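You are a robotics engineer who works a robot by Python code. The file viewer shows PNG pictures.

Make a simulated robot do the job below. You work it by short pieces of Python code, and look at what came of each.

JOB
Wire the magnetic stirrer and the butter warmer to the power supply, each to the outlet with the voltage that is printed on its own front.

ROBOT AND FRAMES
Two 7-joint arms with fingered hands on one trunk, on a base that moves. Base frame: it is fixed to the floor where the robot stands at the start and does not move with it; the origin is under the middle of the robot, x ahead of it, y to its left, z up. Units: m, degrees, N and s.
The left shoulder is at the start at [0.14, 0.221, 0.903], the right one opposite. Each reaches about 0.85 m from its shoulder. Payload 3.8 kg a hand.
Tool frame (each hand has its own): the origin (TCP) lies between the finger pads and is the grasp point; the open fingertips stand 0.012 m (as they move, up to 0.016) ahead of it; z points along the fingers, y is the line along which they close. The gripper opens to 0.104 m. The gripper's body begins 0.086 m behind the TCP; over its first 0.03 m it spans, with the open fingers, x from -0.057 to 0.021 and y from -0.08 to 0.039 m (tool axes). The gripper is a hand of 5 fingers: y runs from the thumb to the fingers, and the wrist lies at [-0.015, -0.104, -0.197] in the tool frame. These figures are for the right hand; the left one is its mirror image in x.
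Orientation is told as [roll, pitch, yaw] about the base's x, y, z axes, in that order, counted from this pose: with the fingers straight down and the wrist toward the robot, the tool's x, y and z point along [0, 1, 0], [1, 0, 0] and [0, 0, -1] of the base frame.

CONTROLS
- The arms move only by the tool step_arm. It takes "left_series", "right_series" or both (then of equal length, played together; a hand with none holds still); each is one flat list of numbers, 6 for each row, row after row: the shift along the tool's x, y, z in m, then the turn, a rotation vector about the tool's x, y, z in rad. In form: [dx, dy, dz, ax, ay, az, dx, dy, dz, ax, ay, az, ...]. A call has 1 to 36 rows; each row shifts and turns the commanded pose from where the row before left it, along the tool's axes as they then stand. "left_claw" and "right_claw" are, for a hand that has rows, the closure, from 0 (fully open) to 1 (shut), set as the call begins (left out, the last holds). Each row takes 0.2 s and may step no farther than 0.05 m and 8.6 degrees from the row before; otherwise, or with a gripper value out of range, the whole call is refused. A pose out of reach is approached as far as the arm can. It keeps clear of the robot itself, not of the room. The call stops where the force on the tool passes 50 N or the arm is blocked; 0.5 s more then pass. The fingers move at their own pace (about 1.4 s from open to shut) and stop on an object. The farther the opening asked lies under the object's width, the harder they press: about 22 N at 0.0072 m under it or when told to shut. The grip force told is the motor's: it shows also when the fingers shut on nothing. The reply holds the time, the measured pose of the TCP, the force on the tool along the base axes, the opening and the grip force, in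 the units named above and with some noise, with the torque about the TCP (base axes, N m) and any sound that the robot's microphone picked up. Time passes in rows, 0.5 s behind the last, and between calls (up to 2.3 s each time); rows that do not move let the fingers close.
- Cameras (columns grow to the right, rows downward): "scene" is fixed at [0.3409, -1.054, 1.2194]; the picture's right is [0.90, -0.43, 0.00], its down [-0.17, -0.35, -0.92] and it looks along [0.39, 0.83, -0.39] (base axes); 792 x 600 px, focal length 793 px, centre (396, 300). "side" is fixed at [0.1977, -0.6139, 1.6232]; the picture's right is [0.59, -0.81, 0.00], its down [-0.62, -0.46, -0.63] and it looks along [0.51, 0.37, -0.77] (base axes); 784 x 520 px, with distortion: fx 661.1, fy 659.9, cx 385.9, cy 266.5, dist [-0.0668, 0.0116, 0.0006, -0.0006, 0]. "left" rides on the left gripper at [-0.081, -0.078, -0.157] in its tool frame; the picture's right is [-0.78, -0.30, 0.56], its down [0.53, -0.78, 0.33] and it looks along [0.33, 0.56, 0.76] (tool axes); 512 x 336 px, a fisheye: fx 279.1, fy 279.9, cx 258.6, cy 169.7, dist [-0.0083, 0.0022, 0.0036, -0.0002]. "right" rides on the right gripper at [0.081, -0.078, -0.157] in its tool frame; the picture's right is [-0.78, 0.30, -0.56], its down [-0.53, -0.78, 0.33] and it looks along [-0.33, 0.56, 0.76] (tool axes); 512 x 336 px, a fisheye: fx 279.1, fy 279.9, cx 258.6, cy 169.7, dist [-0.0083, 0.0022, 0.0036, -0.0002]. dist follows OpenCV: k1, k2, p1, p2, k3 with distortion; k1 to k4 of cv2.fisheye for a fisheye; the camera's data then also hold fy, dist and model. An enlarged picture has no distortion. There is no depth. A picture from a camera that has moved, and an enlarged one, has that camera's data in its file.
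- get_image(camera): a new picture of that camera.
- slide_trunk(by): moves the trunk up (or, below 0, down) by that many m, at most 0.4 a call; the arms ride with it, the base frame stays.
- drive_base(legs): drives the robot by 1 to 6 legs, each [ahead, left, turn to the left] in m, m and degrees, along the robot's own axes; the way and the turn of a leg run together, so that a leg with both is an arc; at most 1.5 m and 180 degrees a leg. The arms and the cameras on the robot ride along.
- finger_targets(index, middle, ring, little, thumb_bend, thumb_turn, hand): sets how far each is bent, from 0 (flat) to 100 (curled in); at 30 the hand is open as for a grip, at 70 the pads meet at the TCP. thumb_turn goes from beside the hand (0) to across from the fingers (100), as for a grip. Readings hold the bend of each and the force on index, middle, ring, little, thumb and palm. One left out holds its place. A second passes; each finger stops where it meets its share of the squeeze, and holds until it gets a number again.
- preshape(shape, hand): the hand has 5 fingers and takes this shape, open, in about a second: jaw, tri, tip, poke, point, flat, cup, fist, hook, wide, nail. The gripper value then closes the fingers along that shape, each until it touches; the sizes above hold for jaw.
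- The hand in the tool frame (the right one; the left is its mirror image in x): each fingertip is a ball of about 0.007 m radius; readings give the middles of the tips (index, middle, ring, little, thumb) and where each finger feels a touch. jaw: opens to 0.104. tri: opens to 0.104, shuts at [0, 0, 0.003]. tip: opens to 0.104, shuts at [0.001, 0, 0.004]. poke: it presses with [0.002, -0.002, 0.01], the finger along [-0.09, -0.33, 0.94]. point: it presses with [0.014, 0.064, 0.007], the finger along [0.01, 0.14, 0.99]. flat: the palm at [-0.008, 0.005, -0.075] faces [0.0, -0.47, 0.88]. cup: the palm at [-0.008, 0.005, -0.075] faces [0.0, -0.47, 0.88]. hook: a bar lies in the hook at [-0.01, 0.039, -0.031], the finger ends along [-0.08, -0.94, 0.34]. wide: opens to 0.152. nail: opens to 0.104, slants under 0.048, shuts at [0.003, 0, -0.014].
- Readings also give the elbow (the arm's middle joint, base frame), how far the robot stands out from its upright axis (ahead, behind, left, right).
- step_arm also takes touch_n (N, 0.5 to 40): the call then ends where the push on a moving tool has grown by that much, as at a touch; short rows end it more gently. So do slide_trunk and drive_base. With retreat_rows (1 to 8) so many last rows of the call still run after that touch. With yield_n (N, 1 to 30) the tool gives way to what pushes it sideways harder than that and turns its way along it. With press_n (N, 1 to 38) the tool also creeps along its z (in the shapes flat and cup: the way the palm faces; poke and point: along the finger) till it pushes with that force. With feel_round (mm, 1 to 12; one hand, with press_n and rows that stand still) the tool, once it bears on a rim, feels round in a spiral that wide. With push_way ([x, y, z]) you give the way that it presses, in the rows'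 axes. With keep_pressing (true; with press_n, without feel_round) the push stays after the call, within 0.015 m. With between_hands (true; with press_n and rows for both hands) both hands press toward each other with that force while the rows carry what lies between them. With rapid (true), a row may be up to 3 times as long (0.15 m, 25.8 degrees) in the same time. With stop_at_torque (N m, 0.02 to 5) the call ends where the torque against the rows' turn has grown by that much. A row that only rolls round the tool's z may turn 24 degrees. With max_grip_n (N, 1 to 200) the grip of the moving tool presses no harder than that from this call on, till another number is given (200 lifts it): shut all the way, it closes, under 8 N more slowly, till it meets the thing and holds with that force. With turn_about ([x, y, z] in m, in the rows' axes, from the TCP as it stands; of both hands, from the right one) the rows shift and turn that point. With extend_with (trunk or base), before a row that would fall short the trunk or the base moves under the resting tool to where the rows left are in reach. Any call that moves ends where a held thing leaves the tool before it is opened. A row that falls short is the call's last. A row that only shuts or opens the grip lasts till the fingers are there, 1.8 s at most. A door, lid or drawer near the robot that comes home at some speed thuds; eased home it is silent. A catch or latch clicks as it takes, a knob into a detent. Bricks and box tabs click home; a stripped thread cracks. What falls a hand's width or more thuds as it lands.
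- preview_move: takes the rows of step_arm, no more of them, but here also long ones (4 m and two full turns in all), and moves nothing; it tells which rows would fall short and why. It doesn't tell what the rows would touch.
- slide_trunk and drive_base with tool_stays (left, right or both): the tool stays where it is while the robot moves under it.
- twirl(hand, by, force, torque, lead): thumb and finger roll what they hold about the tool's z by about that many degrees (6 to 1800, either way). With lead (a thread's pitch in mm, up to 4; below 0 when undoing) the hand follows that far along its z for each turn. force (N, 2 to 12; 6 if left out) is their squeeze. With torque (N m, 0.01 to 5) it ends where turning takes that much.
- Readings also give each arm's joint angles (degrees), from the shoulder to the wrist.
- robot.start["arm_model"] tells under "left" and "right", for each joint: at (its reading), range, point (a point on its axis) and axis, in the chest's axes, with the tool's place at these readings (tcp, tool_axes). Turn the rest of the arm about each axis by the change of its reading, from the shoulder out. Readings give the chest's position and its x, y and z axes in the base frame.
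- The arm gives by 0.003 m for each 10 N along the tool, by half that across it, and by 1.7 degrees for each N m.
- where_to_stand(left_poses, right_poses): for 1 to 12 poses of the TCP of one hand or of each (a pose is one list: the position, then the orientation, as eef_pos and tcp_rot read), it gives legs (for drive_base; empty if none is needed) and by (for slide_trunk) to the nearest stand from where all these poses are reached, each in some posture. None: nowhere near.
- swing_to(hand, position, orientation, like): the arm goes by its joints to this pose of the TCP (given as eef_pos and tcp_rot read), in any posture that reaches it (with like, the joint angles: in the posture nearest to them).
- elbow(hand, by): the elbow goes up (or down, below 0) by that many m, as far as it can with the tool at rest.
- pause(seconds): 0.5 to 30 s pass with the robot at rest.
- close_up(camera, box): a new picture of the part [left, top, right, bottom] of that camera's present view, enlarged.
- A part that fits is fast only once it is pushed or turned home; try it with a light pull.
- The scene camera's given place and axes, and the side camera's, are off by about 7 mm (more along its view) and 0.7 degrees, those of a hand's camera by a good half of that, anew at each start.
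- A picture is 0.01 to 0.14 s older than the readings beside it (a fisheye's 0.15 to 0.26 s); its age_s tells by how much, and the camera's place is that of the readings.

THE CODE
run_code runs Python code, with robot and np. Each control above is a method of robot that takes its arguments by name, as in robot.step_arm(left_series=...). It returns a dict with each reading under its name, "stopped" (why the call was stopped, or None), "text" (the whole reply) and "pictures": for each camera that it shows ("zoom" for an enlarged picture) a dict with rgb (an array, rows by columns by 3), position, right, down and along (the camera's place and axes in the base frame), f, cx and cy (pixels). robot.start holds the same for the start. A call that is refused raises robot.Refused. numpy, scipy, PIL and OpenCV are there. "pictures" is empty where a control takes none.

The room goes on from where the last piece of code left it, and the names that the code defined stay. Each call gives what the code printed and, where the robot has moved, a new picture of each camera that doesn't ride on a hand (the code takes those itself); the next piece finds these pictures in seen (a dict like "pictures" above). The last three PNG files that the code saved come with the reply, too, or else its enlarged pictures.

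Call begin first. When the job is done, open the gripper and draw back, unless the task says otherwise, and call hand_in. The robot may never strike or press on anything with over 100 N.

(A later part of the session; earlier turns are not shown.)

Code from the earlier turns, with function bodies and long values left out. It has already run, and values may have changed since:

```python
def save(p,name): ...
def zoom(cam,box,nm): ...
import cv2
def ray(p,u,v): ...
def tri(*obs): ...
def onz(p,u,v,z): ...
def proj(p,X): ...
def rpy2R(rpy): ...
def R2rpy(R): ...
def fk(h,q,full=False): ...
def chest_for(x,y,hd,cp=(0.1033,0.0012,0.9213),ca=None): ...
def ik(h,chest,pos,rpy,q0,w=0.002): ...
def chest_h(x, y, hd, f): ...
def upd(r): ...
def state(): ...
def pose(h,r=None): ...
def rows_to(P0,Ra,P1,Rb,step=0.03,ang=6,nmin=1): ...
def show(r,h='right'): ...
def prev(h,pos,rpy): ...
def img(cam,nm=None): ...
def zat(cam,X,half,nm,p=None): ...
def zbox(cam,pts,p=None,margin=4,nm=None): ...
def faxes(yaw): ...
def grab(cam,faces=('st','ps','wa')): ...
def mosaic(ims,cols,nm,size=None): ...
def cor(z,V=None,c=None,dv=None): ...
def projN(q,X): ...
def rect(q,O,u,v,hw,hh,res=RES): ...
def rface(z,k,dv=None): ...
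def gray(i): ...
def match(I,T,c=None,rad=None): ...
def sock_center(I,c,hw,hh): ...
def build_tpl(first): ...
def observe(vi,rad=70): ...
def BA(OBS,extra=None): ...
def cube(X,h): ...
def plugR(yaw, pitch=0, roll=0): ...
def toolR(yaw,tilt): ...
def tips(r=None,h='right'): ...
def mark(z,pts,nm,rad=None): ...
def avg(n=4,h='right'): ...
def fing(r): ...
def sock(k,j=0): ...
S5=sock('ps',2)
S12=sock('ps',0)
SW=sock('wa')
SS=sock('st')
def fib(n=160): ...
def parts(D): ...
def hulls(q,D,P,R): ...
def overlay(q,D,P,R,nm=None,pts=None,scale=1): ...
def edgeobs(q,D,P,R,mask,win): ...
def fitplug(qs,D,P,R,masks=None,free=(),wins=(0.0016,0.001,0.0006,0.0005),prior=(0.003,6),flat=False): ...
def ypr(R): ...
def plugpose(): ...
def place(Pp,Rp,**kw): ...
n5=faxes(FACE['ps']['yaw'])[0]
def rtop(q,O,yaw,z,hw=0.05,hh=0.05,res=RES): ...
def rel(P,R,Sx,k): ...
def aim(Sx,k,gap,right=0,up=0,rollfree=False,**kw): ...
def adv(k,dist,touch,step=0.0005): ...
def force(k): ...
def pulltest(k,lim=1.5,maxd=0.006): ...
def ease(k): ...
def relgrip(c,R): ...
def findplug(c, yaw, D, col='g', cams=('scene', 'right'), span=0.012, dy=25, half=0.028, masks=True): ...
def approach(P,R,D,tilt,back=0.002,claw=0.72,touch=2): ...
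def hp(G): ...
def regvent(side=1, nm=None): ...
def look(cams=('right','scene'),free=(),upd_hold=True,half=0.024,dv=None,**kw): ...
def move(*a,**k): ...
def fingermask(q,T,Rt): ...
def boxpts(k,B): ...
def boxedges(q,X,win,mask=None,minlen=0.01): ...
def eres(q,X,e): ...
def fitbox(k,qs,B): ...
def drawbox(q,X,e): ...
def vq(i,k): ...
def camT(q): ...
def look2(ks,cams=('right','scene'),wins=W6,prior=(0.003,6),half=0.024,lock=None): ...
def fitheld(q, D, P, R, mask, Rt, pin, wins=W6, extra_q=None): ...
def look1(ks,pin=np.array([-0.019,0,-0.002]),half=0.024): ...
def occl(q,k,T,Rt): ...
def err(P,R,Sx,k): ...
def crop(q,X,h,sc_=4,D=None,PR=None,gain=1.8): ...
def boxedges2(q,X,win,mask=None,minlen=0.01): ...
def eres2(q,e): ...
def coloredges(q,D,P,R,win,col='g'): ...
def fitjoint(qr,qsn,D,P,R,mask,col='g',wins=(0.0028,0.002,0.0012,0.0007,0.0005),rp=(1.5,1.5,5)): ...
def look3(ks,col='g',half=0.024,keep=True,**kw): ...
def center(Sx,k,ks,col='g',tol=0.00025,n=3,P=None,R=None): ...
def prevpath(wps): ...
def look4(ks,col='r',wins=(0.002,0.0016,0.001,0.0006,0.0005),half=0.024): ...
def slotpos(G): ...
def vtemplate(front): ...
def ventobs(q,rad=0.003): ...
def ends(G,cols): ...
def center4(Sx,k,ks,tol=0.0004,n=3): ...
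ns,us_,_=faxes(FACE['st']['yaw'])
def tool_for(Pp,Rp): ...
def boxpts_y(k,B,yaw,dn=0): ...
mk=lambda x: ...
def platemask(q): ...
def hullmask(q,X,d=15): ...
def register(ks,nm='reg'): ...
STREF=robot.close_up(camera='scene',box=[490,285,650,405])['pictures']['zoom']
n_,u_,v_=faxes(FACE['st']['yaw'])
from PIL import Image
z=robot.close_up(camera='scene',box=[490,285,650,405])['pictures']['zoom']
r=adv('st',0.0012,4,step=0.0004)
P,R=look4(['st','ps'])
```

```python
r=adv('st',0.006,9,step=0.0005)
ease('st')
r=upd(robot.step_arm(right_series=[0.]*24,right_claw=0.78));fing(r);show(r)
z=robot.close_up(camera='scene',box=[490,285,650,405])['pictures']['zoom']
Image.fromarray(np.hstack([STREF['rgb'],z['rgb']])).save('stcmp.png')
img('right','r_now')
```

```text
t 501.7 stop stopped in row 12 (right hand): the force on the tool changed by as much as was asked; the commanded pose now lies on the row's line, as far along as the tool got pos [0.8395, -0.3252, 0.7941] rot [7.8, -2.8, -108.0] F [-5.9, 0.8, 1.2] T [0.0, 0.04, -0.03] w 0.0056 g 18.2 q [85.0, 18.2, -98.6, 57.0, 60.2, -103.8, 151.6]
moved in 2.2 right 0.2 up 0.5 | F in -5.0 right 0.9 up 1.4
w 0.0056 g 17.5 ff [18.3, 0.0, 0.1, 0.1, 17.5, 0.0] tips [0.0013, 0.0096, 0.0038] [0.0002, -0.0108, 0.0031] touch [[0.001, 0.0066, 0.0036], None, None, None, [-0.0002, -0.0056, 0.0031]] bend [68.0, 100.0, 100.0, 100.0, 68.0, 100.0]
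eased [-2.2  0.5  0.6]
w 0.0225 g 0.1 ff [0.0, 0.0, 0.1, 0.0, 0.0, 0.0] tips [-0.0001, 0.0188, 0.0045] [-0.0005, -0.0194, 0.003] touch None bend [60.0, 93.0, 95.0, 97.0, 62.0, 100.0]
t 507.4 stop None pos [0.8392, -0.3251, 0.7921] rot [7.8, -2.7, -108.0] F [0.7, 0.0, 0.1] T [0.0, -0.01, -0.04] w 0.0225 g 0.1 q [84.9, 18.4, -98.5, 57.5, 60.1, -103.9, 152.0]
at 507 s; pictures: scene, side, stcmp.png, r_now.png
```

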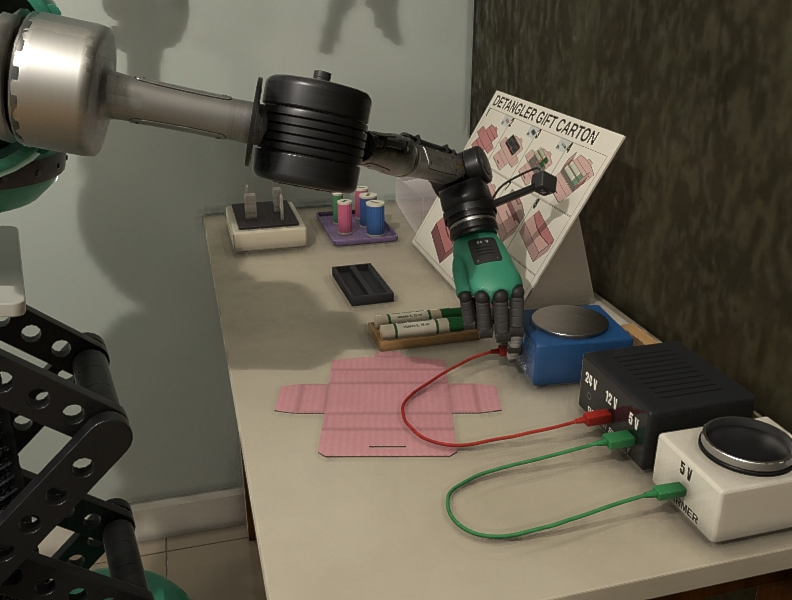

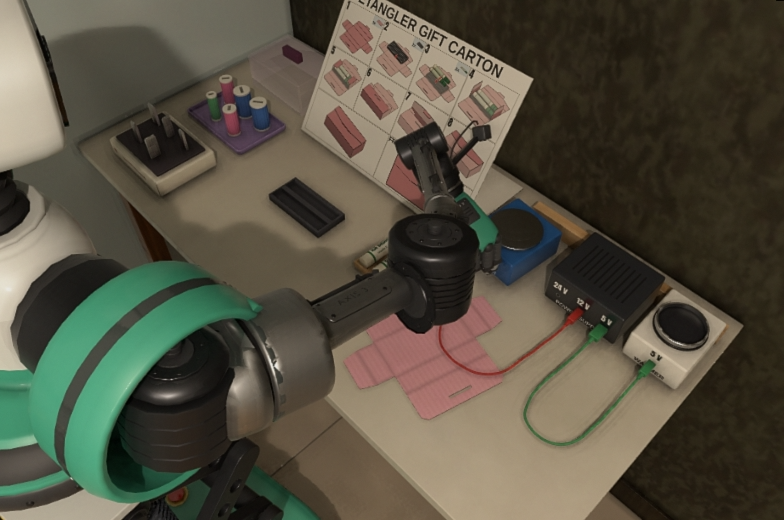

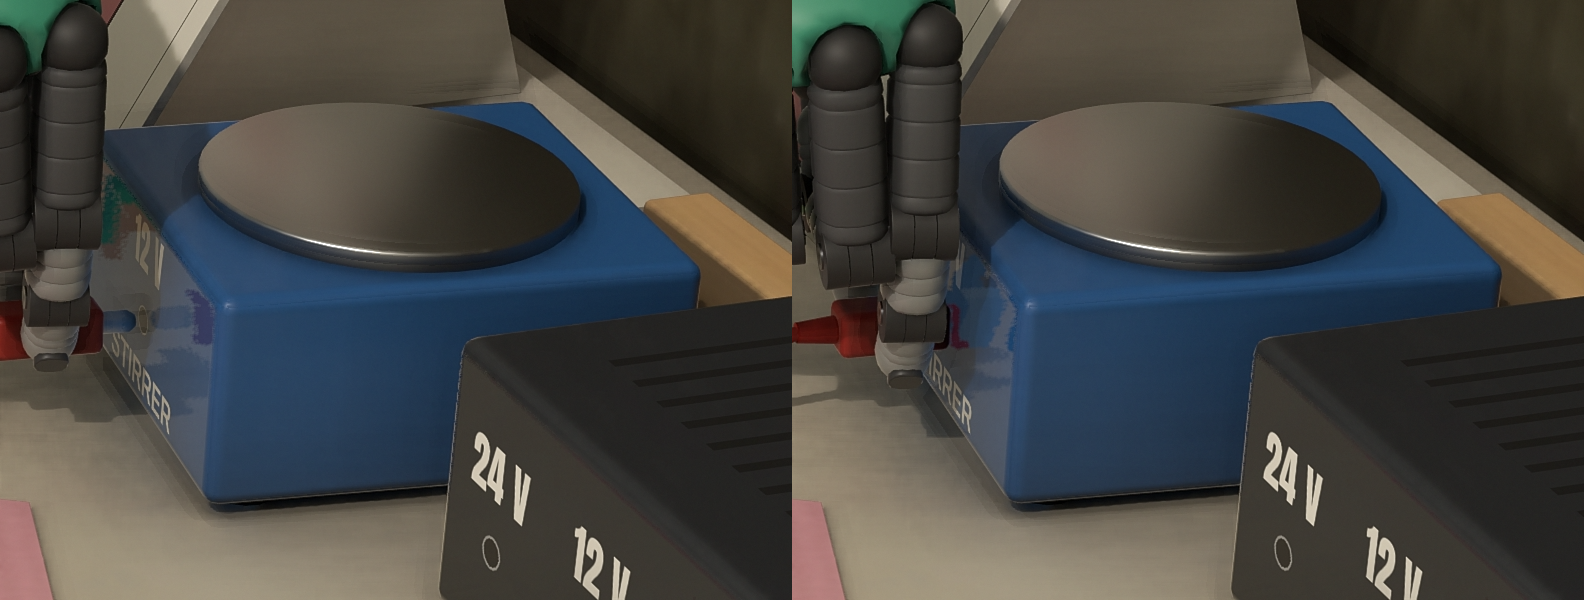

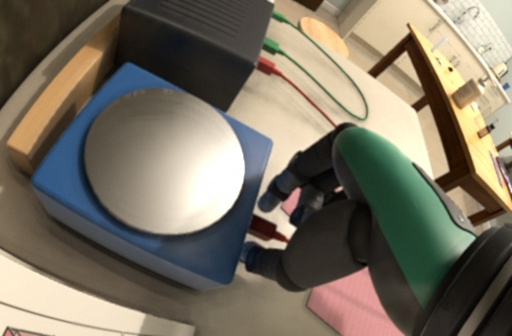

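```python
r=move('right',d=-ns*0.006+np.array([0,0,0.02]),step=0.004)
r=move('right',d=-ns*0.035+np.array([0,0,0.03]),step=0.008,still=2)
z=robot.close_up(camera='scene',box=[490,285,650,405])['pictures']['zoom']
Image.fromarray(np.hstack([STREF['rgb'],z['rgb']])).save('stcmp.png')
q=cor(zbox('scene',cube(SS-ns*0.008,0.024)))
Pp=SS+ns*0.0018
mosaic([crop(q,Pp-ns*0.008,(190,110),3,None,None,gain=1.6)] ,1,'o_scene') if False else Image.fromarray(np.clip(q['rgb']*1.5,0,255).astype(np.uint8)).save('st_plug.png')
img('right','r_now')
```

```text
t 508.9 stop None pos [0.8343, -0.3233, 0.8117] rot [7.8, -2.7, -108.0] F [0.1, 0.2, 0.3] T [0.01, 0.0, -0.01] w 0.0225 g 0.1 q [86.4, 20.5, -97.4, 62.0, 60.5, -106.7, 152.9]
t 510.6 stop None pos [0.8, -0.3142, 0.8417] rot [7.8, -2.7, -108.0] F [0.1, 0.0, 0.2] T [-0.01, 0.02, 0.02] w 0.0225 g 0.0 q [87.8, 26.3, -95.1, 76.1, 62.2, -113.2, 159.1]
at 511 s; pictures: scene, side, stcmp.png, st_plug.png, r_now.png
```

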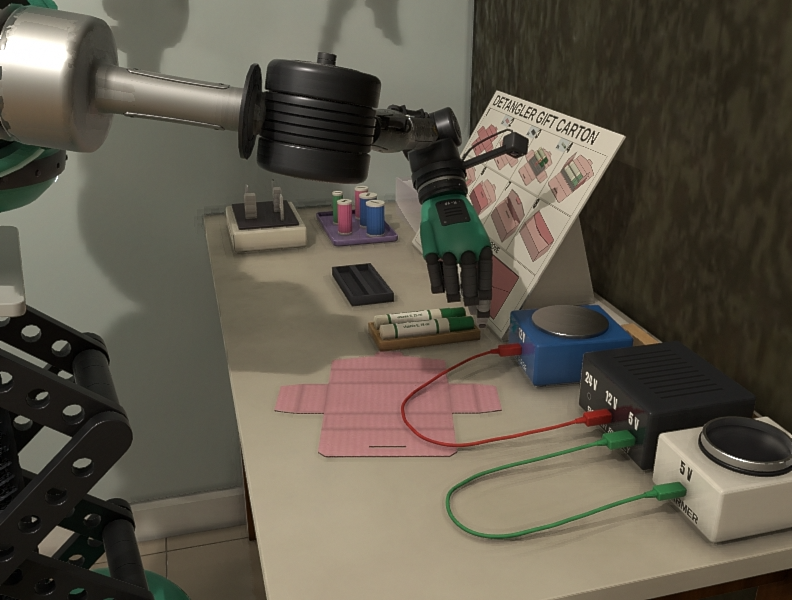

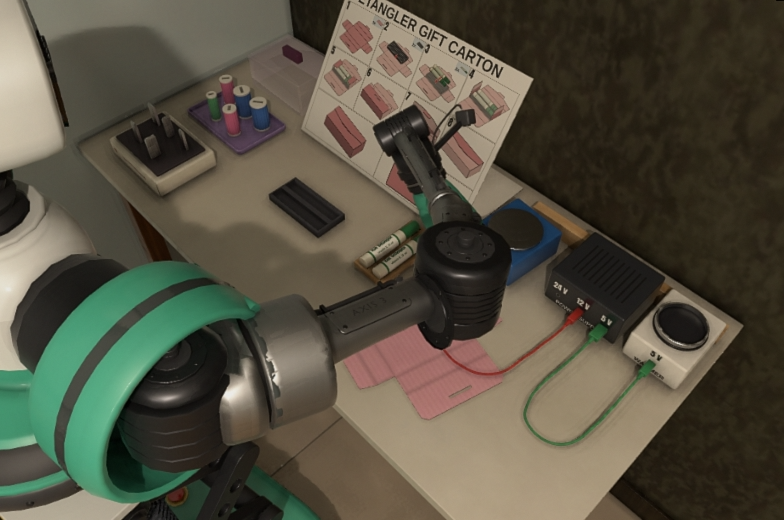

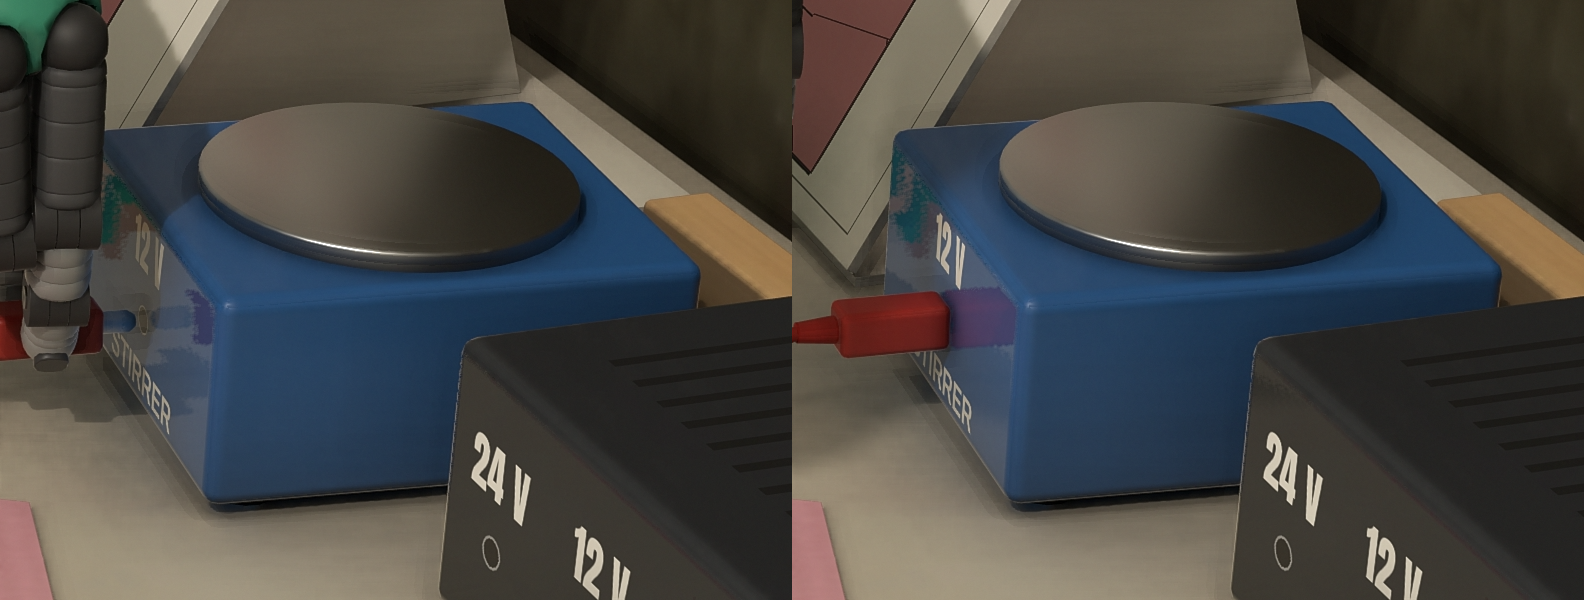

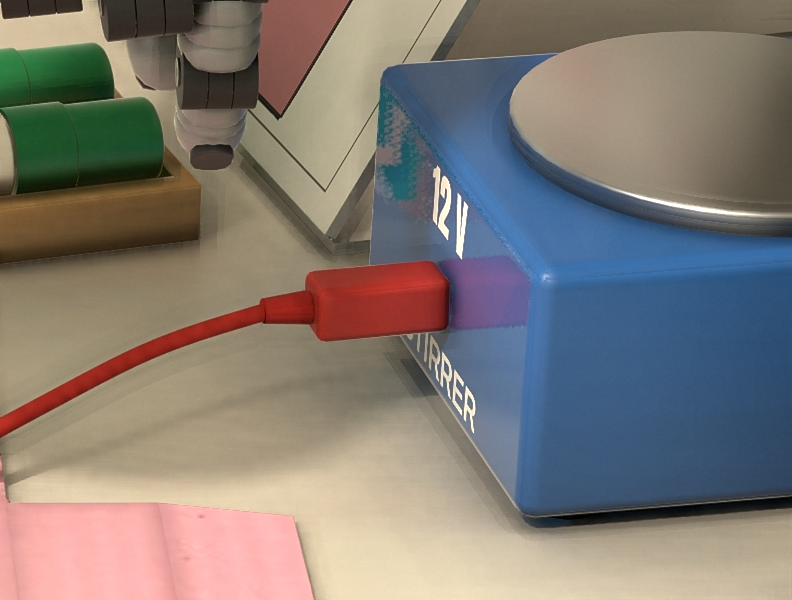

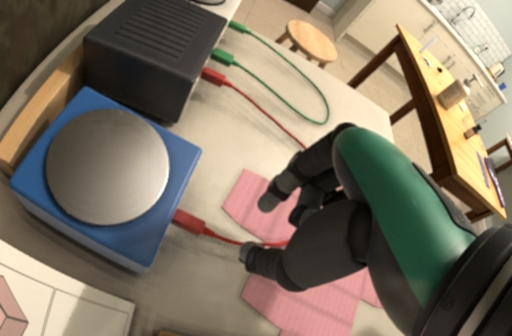

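```python
q=robot.get_image(camera='right')['pictures']['right']
Cp=np.array(q['position']);print('cam ahead of face',(Cp-SS)@ns-0.002,Cp)
r=upd(robot.elbow(hand='right',by=0.05));show(r)
dd=(Cp-SS)@ns-0.002+0.003
Pt,Rt=pose('right')
print(prevpath([(Pt-ns*dd,Rt)]))
```

```text
cam ahead of face 0.005223622171315668 [ 0.8813 -0.2508  1.0065]
t 511.8 stop None pos [0.7998, -0.314, 0.8422] rot [7.8, -2.7, -108.0] F [-0.5, 0.7, -0.1] T [0.01, 0.0, -0.02] w 0.0225 g 0.1 q [101.0, 23.2, -114.8, 76.3, 78.7, -103.1, 162.9]
every row is in reach
right fingertips at the last pose, as now bent (base frame): [[0.786, -0.33, 0.839], [0.778, -0.301, 0.888], [0.763, -0.293, 0.894], [0.752, -0.288, 0.899], [0.798, -0.293, 0.839]]
True
at 512 s; pictures: scene, side
```

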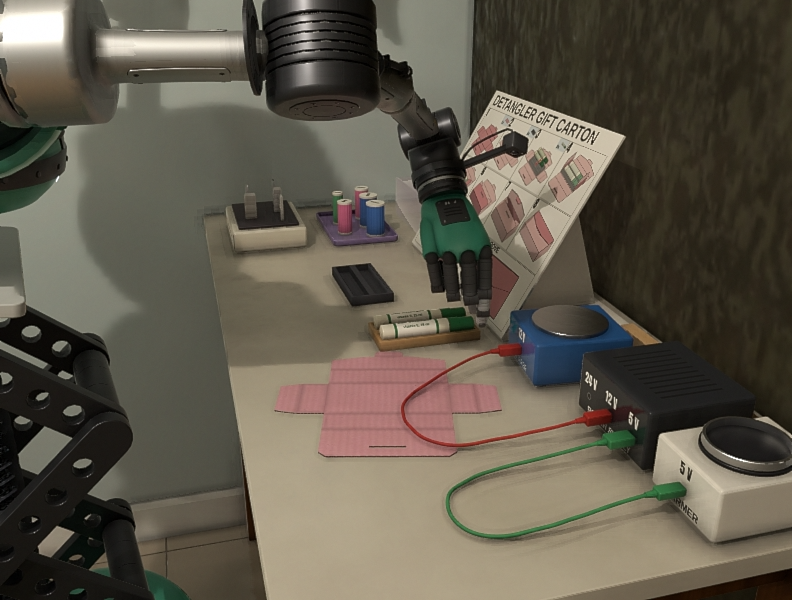

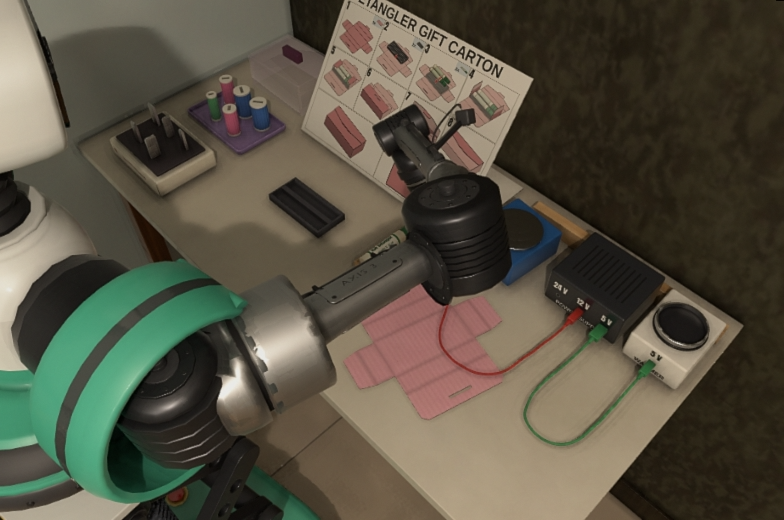

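```python
r=move('right',d=-ns*0.011,step=0.004,still=3)
def zz(cam,X,h):
    q=zbox(cam,cube(X,h));return q
a=zz('right',SS-ns*0.005,0.014);b=zz('right',S12-n5*0.005,0.02)
print((np.array(a['position'])-SS)@ns-0.002,(np.array(b['position'])-S12)@n5)
def sq(q,g=1.3): return cv2.resize(np.clip(q['rgb']*g,0,255).astype(np.uint8),(int(700*q['rgb'].shape[1]/q['rgb'].shape[0]),700),interpolation=cv2.INTER_CUBIC)
Image.fromarray(np.hstack([sq(a),sq(b)])).save('edge.png')
ims=[]
for X,n in [(SS+ns*0.002,ns),(S12,n5),(S5,n5),(SW,n5)]:
    q=cor(zbox('scene',cube(X-n*0.008,0.024)))
    p=projN(q,np.array([X-n*0.008]))[0];x,y=int(p[0]),int(p[1])
    c=q['rgb'][max(0,y-110):y+90,max(0,x-150):x+150]
    ims.append(cv2.resize(np.clip(c*1.4,0,255).astype(np.uint8),(750,500),interpolation=cv2.INTER_CUBIC))
Image.fromarray(np.vstack([np.hstack(ims[:2]),np.hstack(ims[2:])])).save('four.png')
```

```text
t 513.0 stop None pos [0.7887, -0.3108, 0.8431] rot [7.8, -2.7, -108.0] F [-0.2, 0.5, 0.1] T [-0.03, -0.01, -0.02] w 0.0225 g 0.1 q [102.3, 23.7, -116.0, 79.3, 80.2, -102.9, 165.1]
-0.006382869737169476 -0.02269194269409105
at 513 s; pictures: scene, side, edge.png, four.png
```

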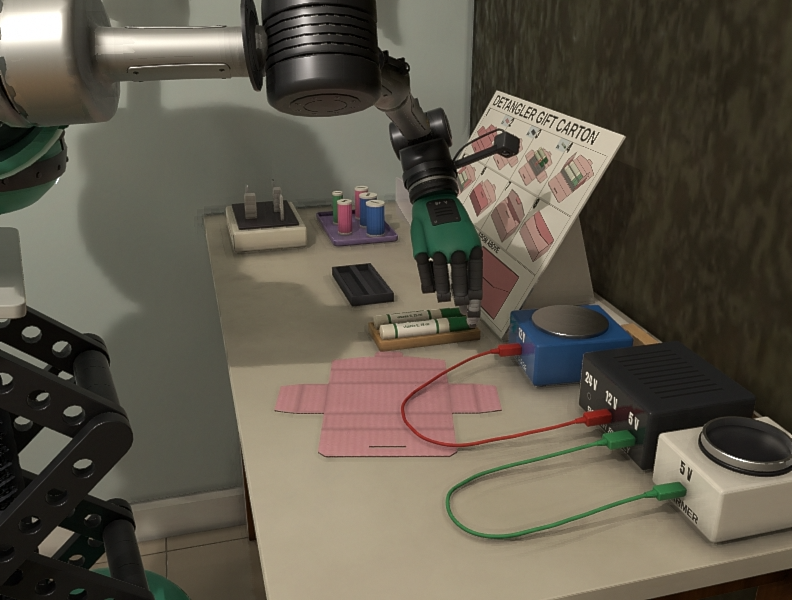

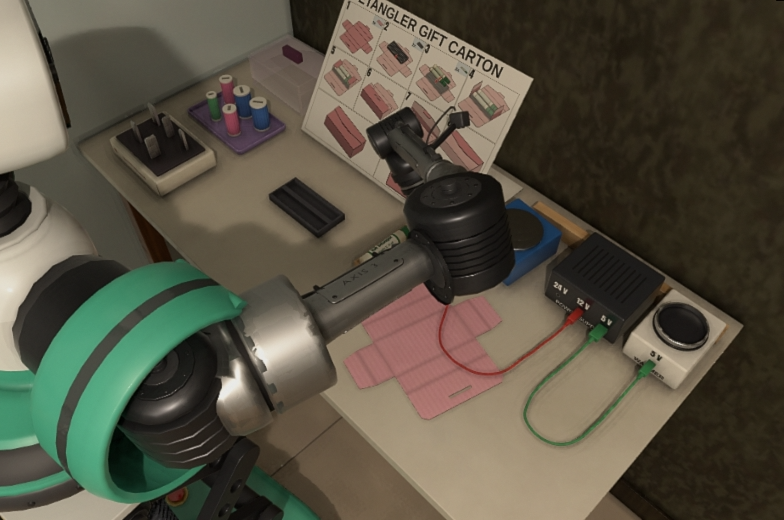

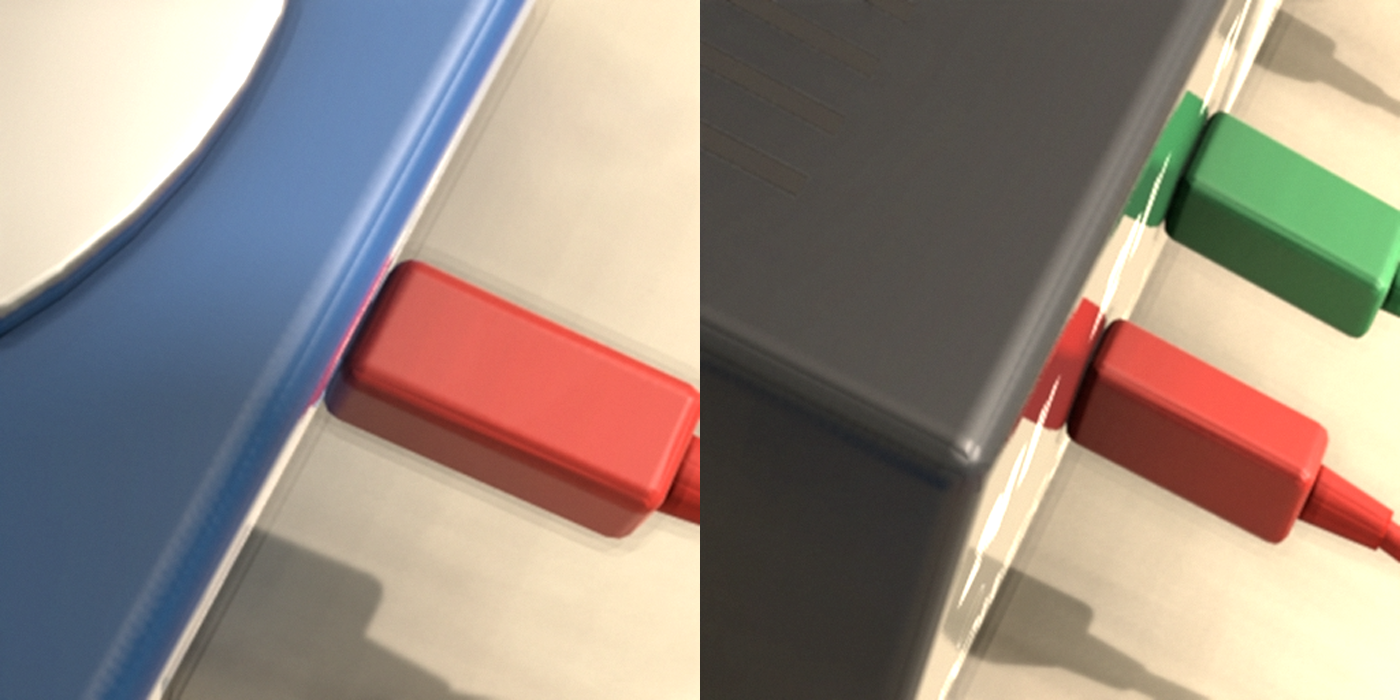

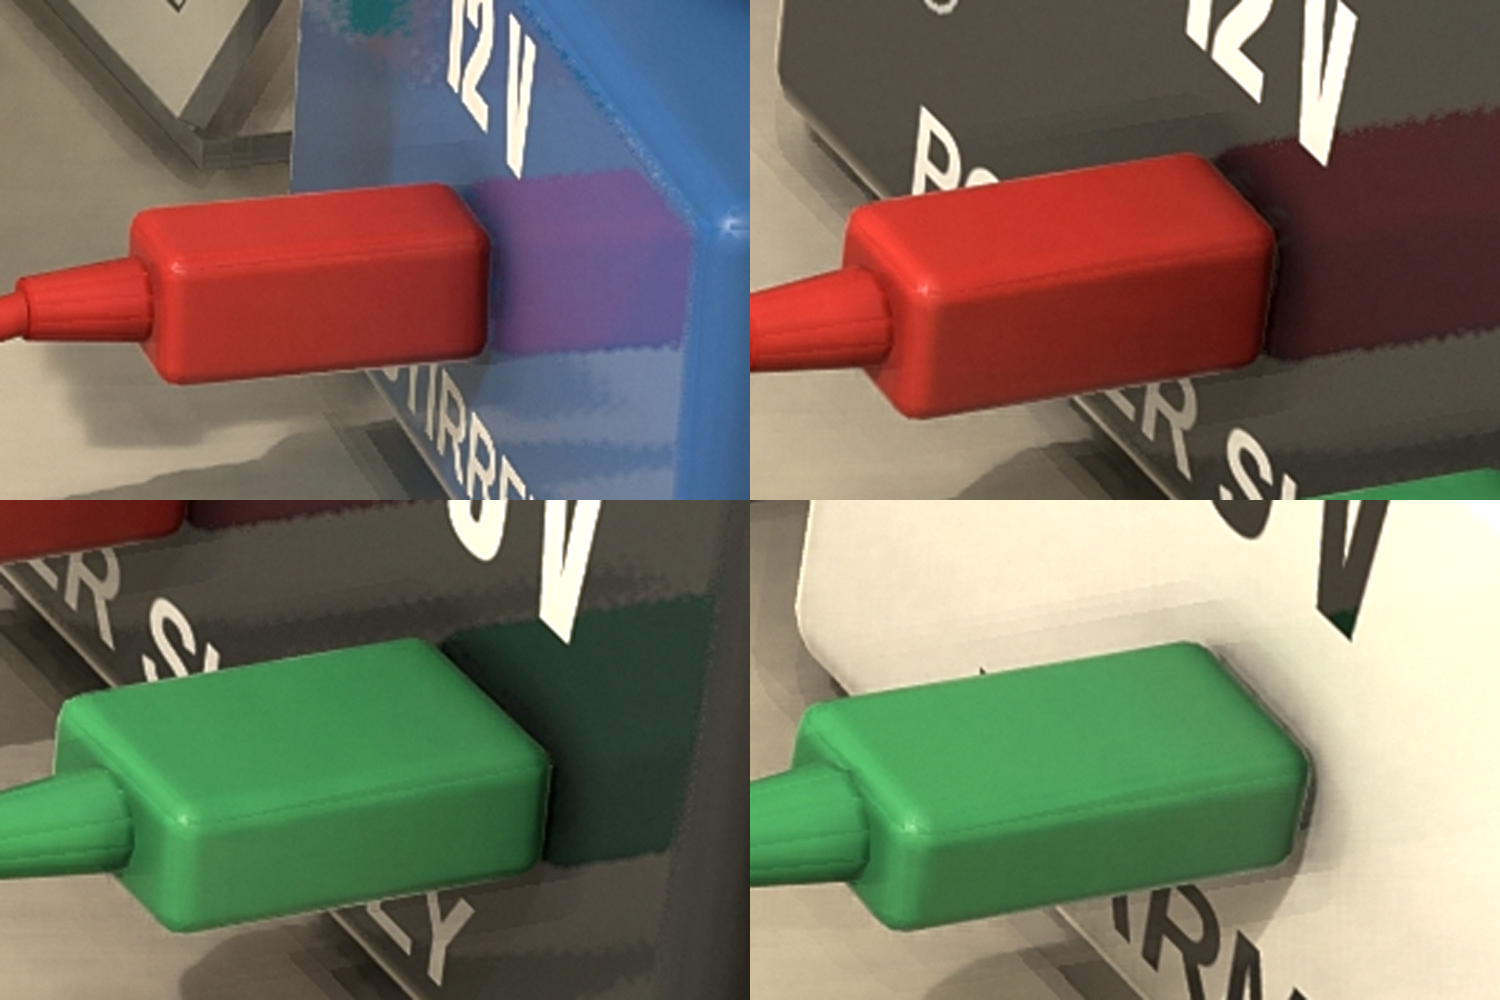

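```python
Pt,Rt=pose('right')
from scipy.spatial.transform import Rotation as Ro
R2=Ro.from_euler('z',40,degrees=True).as_matrix()@Rt
p1=Pt+np.array([-0.02,0,0.08]);p2=np.array([0.70,-0.33,1.02])
ok=prevpath([(p1,Rt),(p2,R2)])
print(ok)
if ok:
    r=move('right',p1,Rt,step=0.015)
    r=move('right',p2,R2,step=0.015,ang=4)
    r=upd(robot.preshape(shape='jaw',hand='right'))
    r=upd(robot.step_arm(right_series=[0.]*18,right_claw=0.0,max_grip_n=200));show(r)
```

```text
every row is in reach
right fingertips at the last pose, as now bent (base frame): [[0.707, -0.347, 1.016], [0.683, -0.33, 1.064], [0.665, -0.333, 1.071], [0.654, -0.336, 1.075], [0.692, -0.311, 1.015]]
True
t 514.7 stop None pos [0.7684, -0.3123, 0.9218] rot [7.8, -2.7, -107.9] F [0.6, 0.0, 0.4] T [0.03, 0.03, 0.04] w 0.0225 g 0.1 q [114.0, 27.5, -117.7, 89.3, 87.9, -107.2, 166.4]
t 517.0 stop None pos [0.6987, -0.3278, 1.019] rot [8.4, -2.8, -68.0] F [-1.2, 0.3, 0.0] T [-0.01, 0.02, 0.06] w 0.0225 g 0.0 q [133.3, 51.0, -115.8, 126.7, 76.5, -104.3, 138.4]
t 518.8 stop None pos [0.699, -0.328, 1.02] rot [8.3, -2.7, -68.2] F [-1.2, 0.2, 0.2] T [0.0, -0.03, -0.01] w 0.0944 g 0.1 q [133.2, 50.9, -115.8, 126.6, 76.5, -104.4, 138.5]
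at 519 s; pictures: scene, side
```

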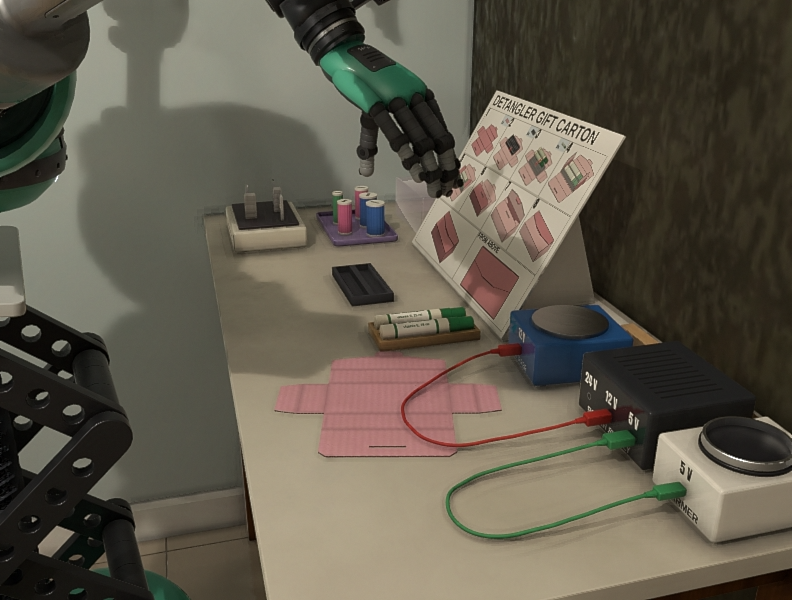

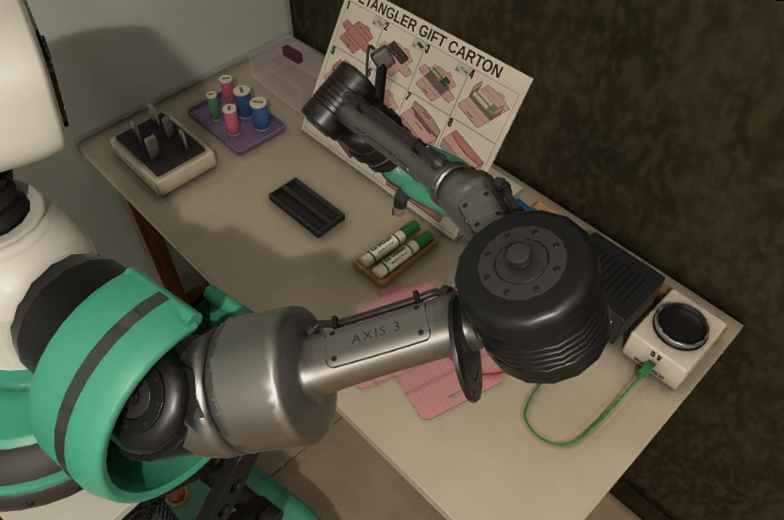

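```python
r=upd(robot.pause(seconds=5));show(r)
a=robot.start['pictures']['scene']['rgb'];b=robot.get_image(camera='scene')['pictures']['scene']['rgb']
Image.fromarray(np.hstack([a,b])).save('startend.png')
z=robot.close_up(camera='scene',box=[470,290,792,545])['pictures']['zoom']
Image.fromarray(cv2.resize(np.clip(z['rgb']*1.25,0,255).astype(np.uint8),None,fx=1.5,fy=1.5,interpolation=cv2.INTER_CUBIC)).save('final.png')
```

```text
t 525.8 stop None pos [0.699, -0.328, 1.02] rot [8.3, -2.7, -68.2] F [-0.2, -0.6, -0.2] T [-0.01, 0.03, -0.01] w 0.0944 g 0.0 q [133.2, 50.9, -115.8, 126.6, 76.5, -104.4, 138.5]
at 526 s; pictures: scene, side, startend.png, final.png
```

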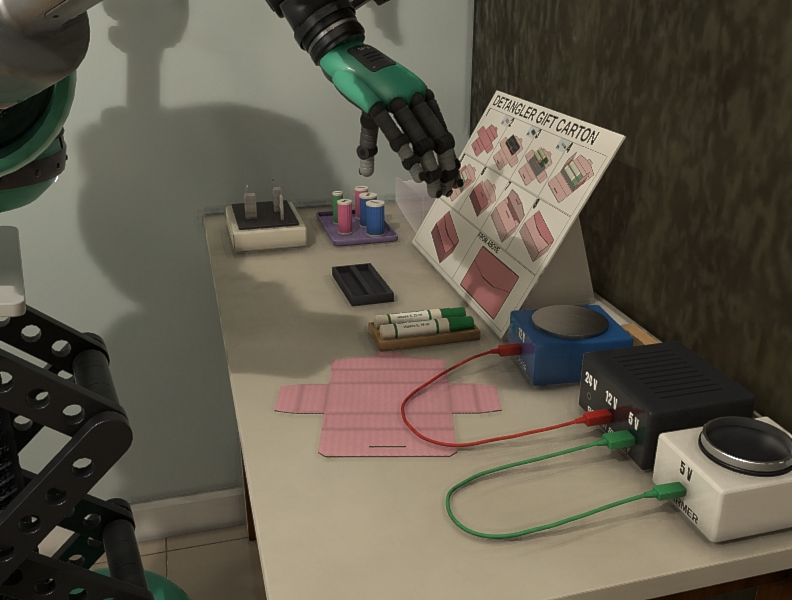

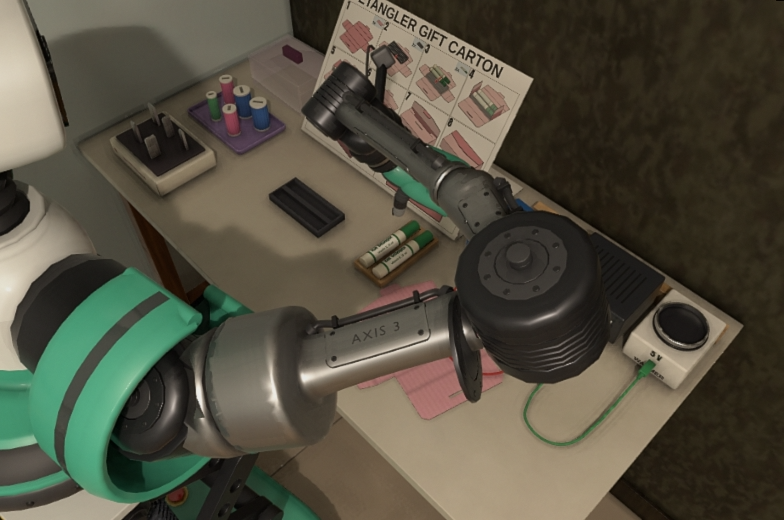

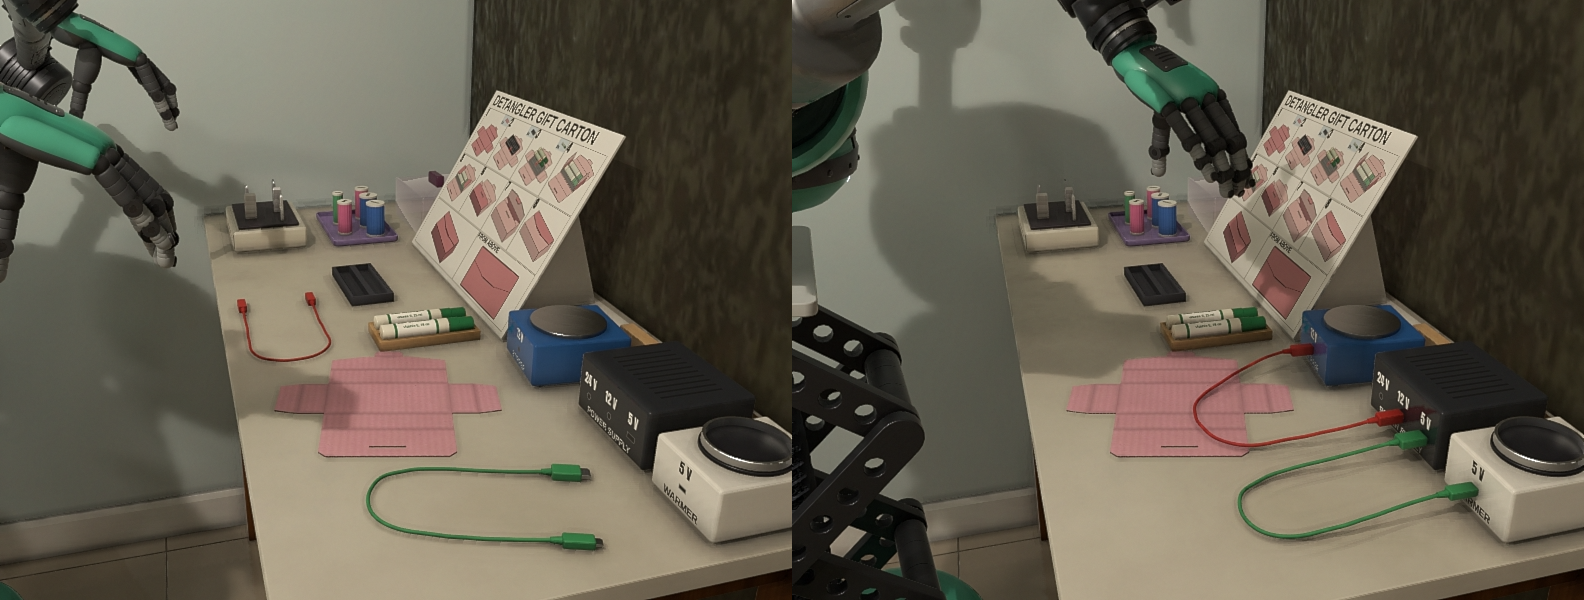

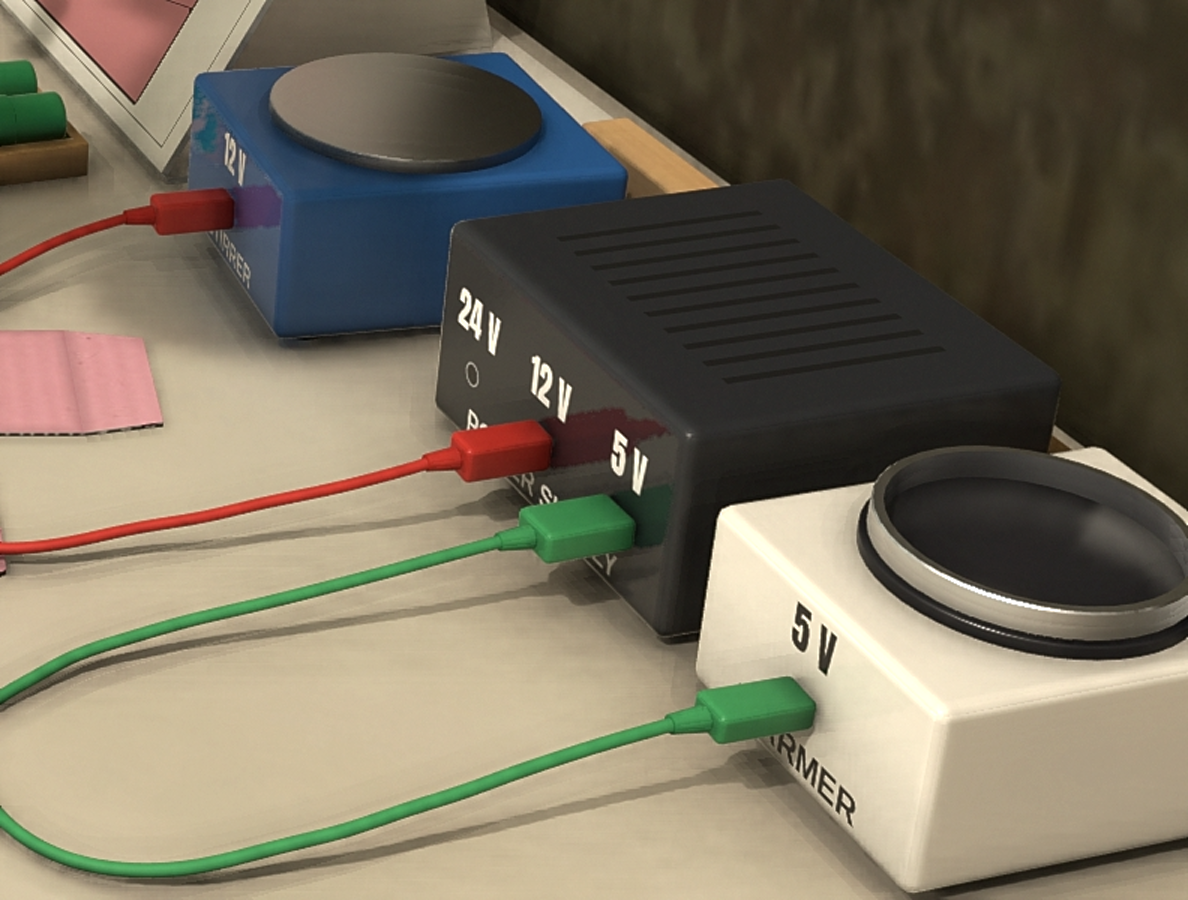

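Request:
hand_in()

```text
Handed in.
```

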